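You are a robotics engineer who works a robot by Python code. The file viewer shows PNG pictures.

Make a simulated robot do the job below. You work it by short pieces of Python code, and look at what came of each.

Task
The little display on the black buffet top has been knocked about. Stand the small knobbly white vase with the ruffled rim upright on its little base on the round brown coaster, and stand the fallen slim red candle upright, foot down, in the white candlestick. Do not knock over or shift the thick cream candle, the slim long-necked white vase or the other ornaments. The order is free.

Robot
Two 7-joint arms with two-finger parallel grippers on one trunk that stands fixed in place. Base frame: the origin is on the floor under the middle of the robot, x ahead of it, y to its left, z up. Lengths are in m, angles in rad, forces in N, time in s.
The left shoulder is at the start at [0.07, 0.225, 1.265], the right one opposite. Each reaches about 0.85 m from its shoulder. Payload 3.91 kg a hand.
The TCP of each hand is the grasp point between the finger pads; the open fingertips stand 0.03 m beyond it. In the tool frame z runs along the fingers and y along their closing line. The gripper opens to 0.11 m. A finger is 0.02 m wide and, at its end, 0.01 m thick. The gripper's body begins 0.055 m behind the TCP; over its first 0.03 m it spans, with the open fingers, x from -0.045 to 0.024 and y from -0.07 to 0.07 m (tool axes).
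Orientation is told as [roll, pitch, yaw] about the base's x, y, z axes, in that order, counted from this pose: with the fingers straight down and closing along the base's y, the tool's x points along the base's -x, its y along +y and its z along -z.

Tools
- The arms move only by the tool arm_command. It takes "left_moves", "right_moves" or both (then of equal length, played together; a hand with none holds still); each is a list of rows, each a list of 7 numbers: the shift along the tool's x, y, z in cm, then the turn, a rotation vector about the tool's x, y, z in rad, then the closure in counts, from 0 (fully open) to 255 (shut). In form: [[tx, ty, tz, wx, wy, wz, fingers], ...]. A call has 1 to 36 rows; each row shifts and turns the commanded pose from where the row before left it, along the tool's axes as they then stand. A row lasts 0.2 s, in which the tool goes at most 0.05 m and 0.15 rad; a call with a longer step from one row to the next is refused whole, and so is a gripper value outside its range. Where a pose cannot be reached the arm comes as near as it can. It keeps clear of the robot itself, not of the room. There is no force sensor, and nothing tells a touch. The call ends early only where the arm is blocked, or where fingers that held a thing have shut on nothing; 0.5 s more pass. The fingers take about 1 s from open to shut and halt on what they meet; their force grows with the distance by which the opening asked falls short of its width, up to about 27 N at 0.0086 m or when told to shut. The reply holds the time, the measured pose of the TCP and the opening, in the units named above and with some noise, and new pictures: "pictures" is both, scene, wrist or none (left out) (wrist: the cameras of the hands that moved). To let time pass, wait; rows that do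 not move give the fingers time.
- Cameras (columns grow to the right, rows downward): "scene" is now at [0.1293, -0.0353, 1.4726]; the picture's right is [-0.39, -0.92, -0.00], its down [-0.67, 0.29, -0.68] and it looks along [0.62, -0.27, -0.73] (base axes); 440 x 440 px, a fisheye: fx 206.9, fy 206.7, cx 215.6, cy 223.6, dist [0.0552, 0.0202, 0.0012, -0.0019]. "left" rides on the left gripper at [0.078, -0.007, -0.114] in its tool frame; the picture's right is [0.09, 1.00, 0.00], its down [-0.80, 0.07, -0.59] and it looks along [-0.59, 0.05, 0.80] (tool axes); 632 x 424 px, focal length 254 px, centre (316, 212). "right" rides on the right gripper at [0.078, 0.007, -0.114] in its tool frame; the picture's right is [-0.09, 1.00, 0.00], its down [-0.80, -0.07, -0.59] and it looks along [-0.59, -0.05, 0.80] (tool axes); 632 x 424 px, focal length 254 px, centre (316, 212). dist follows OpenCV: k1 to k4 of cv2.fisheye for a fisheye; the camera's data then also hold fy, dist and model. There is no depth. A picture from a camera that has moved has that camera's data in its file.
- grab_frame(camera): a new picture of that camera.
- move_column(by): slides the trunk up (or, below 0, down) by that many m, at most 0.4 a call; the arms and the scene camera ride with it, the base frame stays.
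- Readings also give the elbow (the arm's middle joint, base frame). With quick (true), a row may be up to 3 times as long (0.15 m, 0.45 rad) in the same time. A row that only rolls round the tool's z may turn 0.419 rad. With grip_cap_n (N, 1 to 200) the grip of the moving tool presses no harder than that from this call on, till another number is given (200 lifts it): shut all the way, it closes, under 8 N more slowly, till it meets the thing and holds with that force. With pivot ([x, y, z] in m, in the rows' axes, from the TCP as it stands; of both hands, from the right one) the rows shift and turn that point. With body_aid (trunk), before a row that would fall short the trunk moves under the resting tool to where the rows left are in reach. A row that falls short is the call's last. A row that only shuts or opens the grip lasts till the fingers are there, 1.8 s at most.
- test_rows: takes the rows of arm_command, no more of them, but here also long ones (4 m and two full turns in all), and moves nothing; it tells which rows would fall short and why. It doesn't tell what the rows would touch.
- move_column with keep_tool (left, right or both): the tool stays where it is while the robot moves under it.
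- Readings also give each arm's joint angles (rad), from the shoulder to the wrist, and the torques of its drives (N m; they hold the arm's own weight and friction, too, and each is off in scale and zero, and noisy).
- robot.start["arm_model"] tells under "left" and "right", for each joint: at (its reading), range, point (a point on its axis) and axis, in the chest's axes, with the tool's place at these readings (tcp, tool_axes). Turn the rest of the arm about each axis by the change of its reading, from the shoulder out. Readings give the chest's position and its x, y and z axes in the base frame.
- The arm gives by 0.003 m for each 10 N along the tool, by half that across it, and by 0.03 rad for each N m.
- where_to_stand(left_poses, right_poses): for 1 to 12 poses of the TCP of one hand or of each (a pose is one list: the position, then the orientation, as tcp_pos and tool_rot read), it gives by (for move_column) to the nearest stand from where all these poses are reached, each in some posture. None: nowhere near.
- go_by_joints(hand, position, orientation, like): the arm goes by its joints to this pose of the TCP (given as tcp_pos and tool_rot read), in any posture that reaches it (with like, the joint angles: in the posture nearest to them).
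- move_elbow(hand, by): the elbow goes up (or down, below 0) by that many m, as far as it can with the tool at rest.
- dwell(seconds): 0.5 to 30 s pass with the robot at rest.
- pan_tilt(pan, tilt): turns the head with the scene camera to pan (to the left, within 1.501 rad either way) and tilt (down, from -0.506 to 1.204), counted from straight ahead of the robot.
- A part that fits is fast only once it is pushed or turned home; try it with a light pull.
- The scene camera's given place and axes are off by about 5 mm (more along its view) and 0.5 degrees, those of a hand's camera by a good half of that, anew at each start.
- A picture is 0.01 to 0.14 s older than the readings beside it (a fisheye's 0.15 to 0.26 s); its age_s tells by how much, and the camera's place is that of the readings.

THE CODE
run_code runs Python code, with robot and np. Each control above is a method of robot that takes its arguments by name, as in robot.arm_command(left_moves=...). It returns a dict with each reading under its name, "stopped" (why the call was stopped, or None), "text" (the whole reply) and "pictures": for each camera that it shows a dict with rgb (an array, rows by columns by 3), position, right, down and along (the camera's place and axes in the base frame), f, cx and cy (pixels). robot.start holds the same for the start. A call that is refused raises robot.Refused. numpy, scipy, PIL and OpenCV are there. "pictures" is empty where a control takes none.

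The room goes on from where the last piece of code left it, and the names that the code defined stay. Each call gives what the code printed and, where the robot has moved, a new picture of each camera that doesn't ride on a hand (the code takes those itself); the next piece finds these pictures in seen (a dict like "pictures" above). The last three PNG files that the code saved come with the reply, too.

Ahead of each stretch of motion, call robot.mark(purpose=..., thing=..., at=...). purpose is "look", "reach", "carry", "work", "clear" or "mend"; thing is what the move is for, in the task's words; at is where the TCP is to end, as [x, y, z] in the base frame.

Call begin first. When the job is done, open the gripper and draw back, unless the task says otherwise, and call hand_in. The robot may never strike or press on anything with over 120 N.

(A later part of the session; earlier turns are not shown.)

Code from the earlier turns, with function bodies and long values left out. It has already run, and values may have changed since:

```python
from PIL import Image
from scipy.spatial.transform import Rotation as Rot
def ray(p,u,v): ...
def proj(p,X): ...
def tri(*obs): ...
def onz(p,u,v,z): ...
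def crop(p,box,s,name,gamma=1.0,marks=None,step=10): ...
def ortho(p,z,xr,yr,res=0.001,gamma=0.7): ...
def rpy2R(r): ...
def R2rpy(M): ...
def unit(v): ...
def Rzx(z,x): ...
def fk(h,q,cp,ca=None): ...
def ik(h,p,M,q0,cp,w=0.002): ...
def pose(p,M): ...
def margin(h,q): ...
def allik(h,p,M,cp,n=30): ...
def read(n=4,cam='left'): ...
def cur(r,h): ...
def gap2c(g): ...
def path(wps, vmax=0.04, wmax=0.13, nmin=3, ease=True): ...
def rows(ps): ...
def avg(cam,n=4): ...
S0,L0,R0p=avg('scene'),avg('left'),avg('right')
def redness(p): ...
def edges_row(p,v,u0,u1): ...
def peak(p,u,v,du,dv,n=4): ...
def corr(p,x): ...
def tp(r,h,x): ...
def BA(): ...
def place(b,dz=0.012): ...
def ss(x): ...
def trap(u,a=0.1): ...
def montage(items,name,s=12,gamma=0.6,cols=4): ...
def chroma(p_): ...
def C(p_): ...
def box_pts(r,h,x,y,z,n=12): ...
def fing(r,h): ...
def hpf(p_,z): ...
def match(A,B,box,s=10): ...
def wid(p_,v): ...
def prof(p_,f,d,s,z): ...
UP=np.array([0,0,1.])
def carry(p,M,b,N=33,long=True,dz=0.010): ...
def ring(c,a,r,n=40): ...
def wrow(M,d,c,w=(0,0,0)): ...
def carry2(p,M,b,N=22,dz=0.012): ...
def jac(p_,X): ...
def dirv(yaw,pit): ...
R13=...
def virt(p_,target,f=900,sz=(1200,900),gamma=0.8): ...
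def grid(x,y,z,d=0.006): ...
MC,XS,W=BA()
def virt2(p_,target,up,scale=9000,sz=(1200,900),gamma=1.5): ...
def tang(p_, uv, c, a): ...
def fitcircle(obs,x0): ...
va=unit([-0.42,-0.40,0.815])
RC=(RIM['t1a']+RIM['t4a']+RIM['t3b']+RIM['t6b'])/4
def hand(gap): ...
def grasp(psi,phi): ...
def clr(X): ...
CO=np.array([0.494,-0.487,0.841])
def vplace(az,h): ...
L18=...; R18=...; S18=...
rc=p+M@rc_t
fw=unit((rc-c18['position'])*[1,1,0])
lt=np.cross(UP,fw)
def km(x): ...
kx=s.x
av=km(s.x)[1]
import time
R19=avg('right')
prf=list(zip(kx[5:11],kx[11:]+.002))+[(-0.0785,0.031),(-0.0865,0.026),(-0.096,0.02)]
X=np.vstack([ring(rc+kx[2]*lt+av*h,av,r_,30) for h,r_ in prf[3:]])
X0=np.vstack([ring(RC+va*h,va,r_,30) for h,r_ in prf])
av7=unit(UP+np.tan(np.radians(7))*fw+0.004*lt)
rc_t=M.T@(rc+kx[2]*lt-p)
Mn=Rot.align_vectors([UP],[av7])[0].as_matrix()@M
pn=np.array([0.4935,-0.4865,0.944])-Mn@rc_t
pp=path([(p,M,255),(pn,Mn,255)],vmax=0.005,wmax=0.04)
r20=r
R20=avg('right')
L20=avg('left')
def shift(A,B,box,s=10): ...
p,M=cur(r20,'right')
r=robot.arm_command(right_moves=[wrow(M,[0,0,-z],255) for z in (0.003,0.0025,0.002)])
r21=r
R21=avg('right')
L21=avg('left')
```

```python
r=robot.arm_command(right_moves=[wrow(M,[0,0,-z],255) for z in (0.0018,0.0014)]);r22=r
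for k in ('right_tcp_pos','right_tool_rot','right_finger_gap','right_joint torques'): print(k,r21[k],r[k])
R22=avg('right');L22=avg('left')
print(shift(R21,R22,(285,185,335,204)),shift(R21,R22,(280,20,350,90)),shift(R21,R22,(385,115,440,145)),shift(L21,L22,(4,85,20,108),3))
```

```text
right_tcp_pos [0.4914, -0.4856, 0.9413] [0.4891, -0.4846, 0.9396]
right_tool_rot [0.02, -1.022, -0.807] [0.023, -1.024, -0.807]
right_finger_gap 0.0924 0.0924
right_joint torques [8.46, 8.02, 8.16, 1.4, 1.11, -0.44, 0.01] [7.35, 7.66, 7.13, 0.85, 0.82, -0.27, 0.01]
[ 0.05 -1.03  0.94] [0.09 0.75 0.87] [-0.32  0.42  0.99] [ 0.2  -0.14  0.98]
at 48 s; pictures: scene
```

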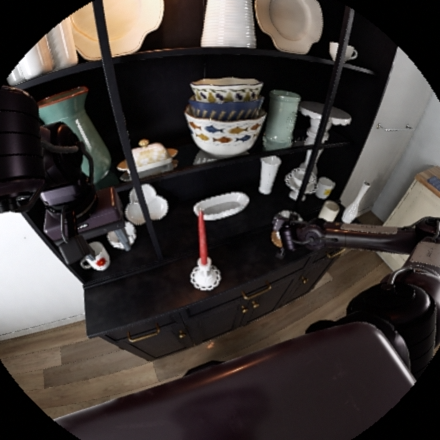

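```python
p,M=cur(r22,'right')
pend=np.array([0.385,-0.42,1.10])
robot.mark(purpose='clear',thing='small knobbly white vase',at=[float(x) for x in pend])
r=robot.arm_command(right_moves=[wrow(M,[0,0,0.001],0),[0,0,0,0,0,0,0]]);r23=r
for k in ('right_tcp_pos','right_tool_rot','right_finger_gap','stopped'): print(k,r[k])
time.sleep(0.7)
R23=avg('right');L23=avg('left')
print(shift(R22,R23,(285,185,335,204)),shift(R22,R23,(280,20,350,90)),shift(L22,L23,(4,85,20,108),3))
crop(R23,(130,0,490,260),3,'a.png',1.0,step=10)
```

```text
right_tcp_pos [0.4905, -0.4846, 0.9405]
right_tool_rot [0.021, -1.023, -0.808]
right_finger_gap 0.11
stopped None
[2.82 1.41 0.85] [1.85 1.07 0.9 ] [ 0.29 -0.03  0.98]
at 49 s; pictures: scene, a.png
```

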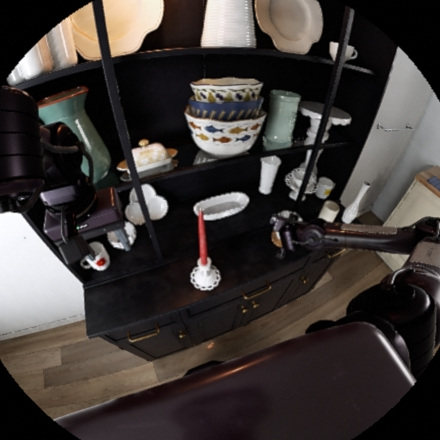

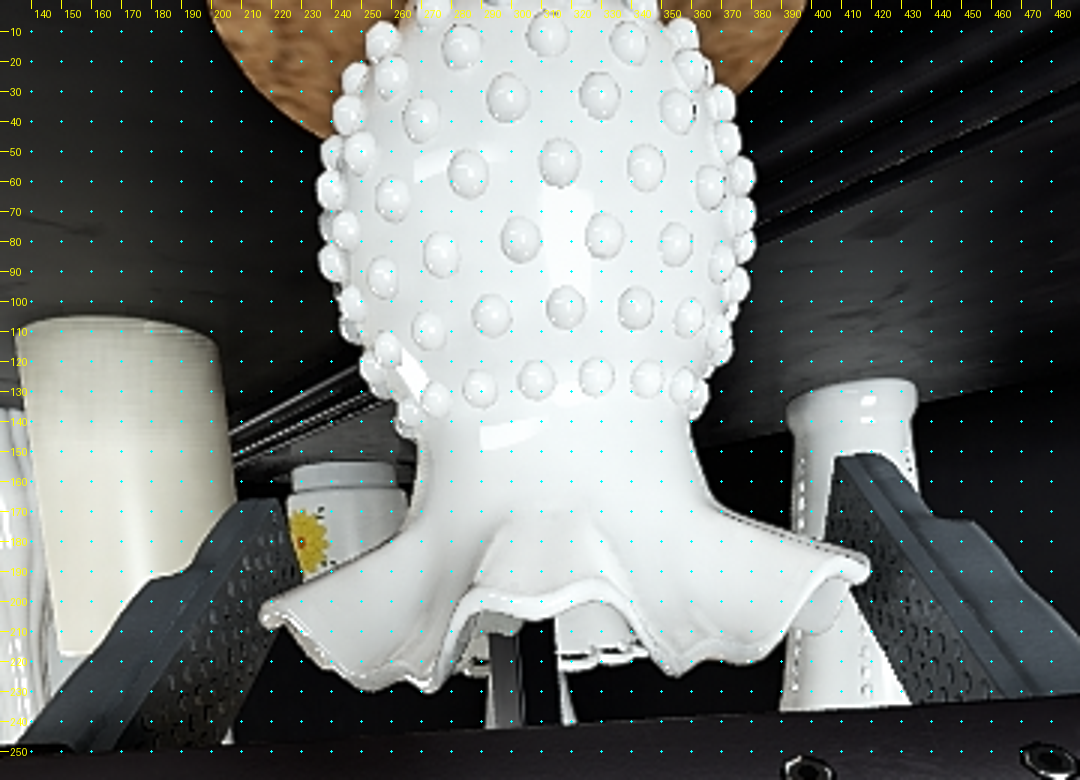

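```python
p,M=cur(r23,'right')
pend=np.array([0.36,-0.46,1.03]);Mend=Rzx(dirv(-35,44),-UP)
pp=path([(p,M,0),(p-0.055*M[:,2],M,0),(pend,Mend,0)],vmax=0.022)
t=robot.test_rows(right_moves=rows(pp))['text'];print(t)
if t.startswith('every'):
    robot.mark(purpose='clear',thing='small knobbly white vase',at=[float(x) for x in pend])
    r=robot.arm_command(right_moves=rows(pp));print(r['text']);r24=r
    time.sleep(1.5)
    R24=avg('right');S24=avg('scene');L24=avg('left')
    Vv=virt(C(R24),[0.49,-0.58,0.92],900,(1200,700),0.8)
    crop(Vv,(0,0,1200,700),1,'a.png',step=2000,marks=proj(Vv,[CO+UP*h for h in np.arange(0,.13,.01)]))
    a=np.vstack([S0['rgb'][150:320,70:400],S24['rgb'][150:320,70:400]])
    Image.fromarray(((a/255)**.75*255).astype(np.uint8)).resize((1155,1190),Image.BICUBIC).save('b.png')
    crop(L24,(0,0,400,260),3,'c.png',0.8,step=1000)
```

```text
every row is in reach
time: 51.8
left_tcp_pos: [0.3908, 0.0716, 1.2082]
left_tool_rot: [-0.007, -0.155, 0.0]
left_finger_gap: 0.0599
left_joint angles: [2.871, 0.347, -2.255, 2.121, -0.826, 0.799, -3.004]
left_joint torques: [7.53, 2.7, 4.23, -5.8, -0.03, -0.1, -0.13]
left_elbow: [0.1588, 0.3095, 1.5372]
right_tcp_pos: [0.3594, -0.4613, 1.0282]
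right_tool_rot: [-0.005, -0.805, -0.6]
right_finger_gap: 0.11
right_joint angles: [0.871, 2.079, -1.267, 2.48, -0.62, -0.721, 2.412]
right_joint torques: [2.96, 6.53, 6.74, 0.28, 0.75, -0.57, 0.06]
right_elbow: [-0.0237, -0.4956, 1.3519]
right joints allow a turn about the tool's z of: [0.524, -5.76]
trunk travel left (down, up): [-0.76, 0.18]
chest position: [0.0032, -0.0018, 1.2637]
chest axes: [[1.0, 0.0, -0.0023], [0.0, 1.0, 0.0016], [0.0023, -0.0016, 1.0]]
head pan, tilt: [-0.405, 0.82]
at 52 s; pictures: scene, a.png, b.png, c.png
```

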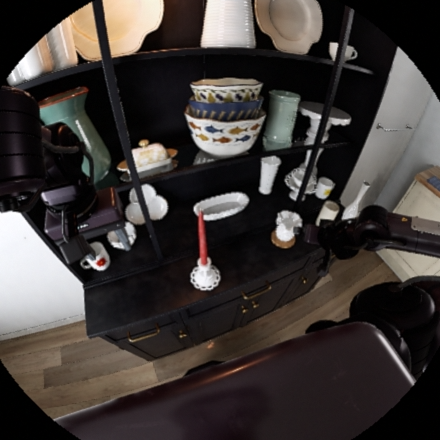

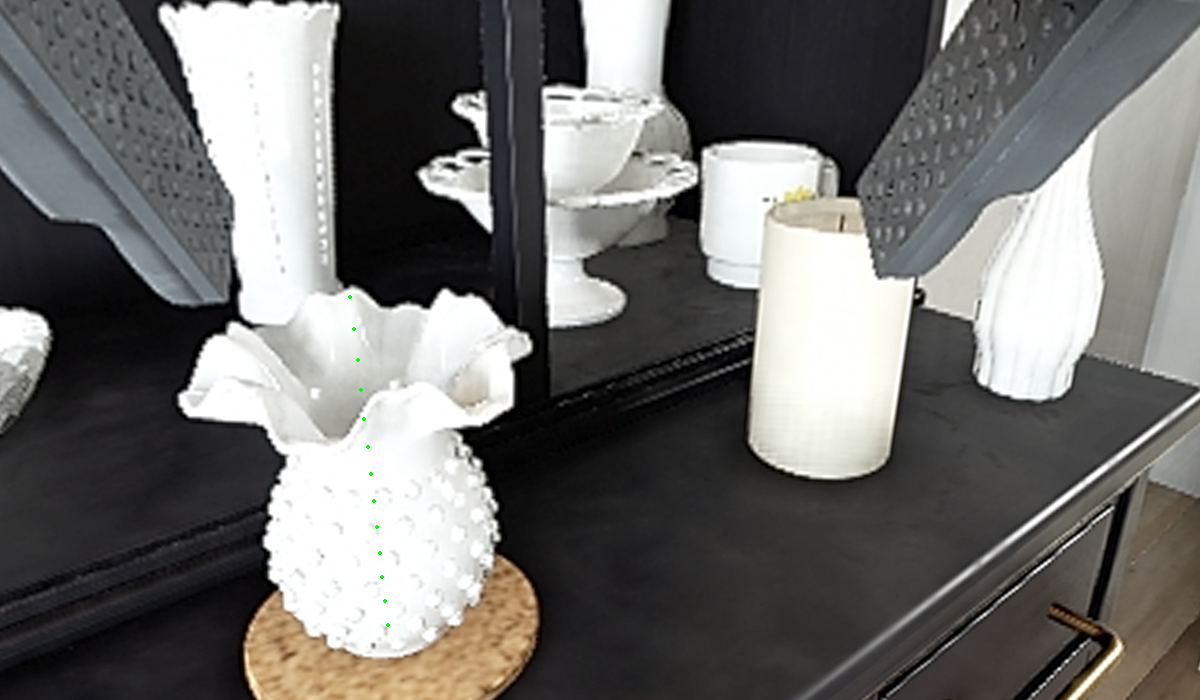

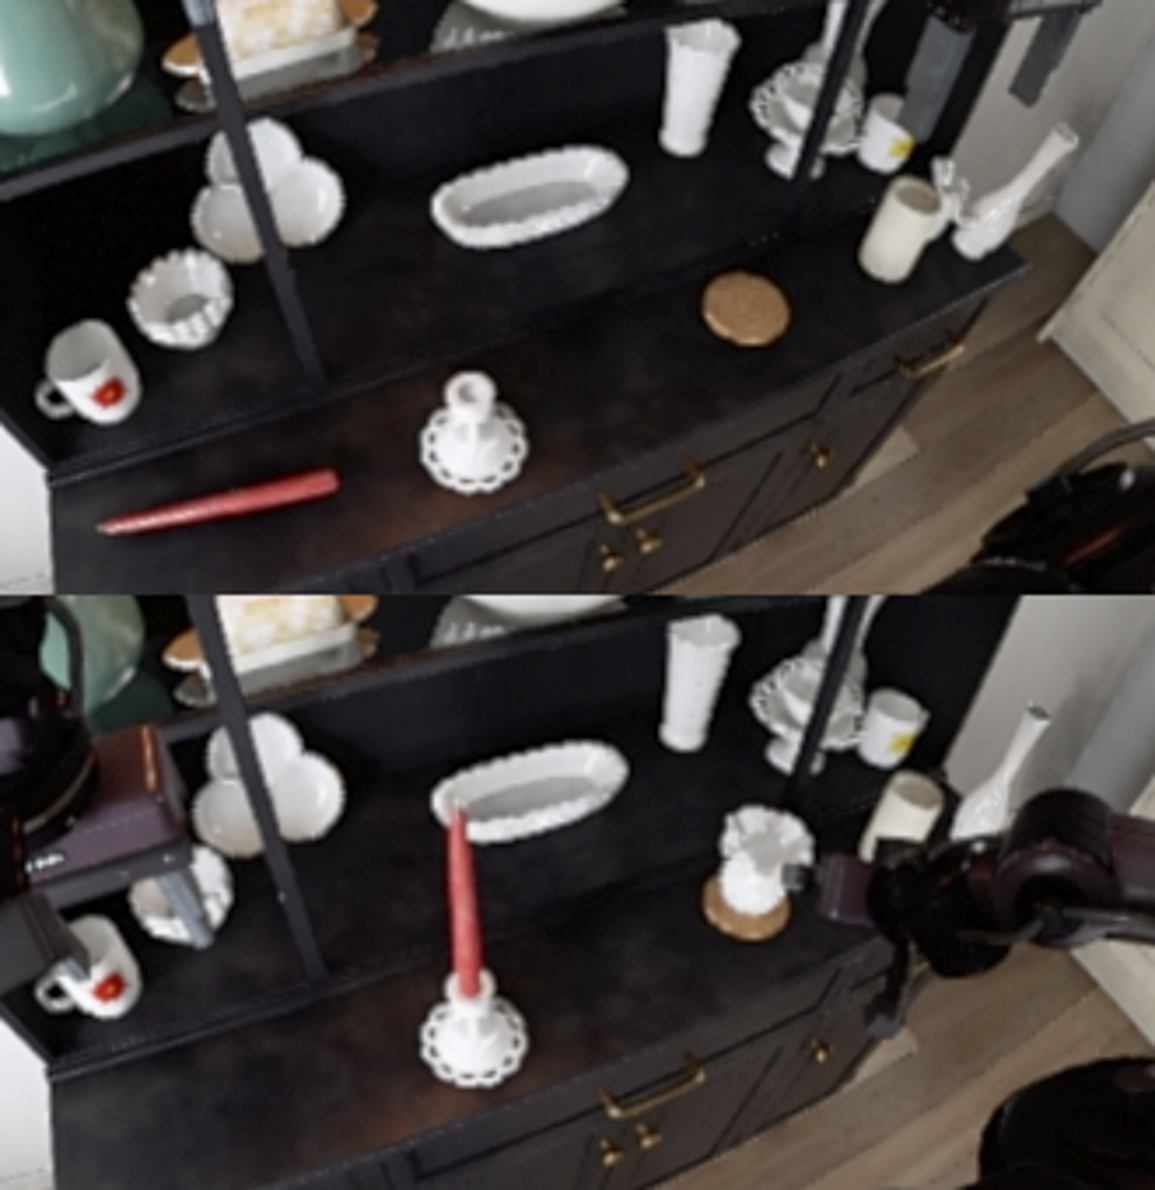

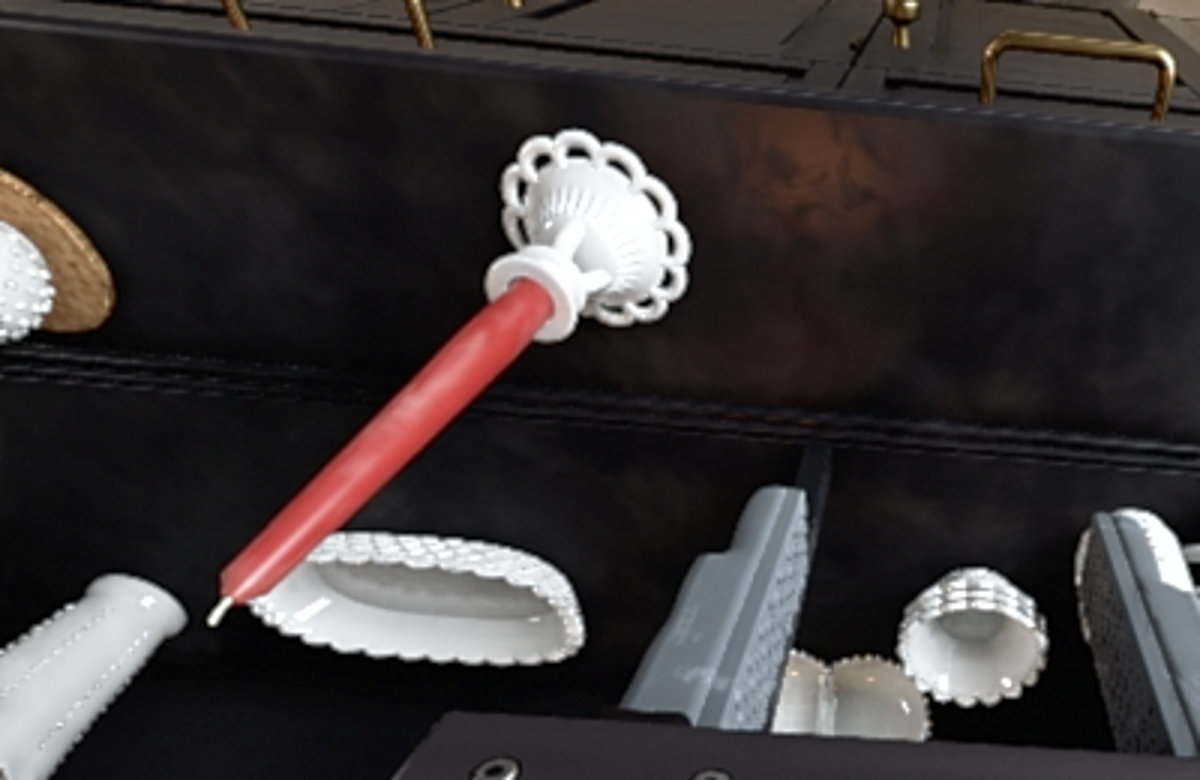

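Request:
hand_in()

```text
Handed in.
```

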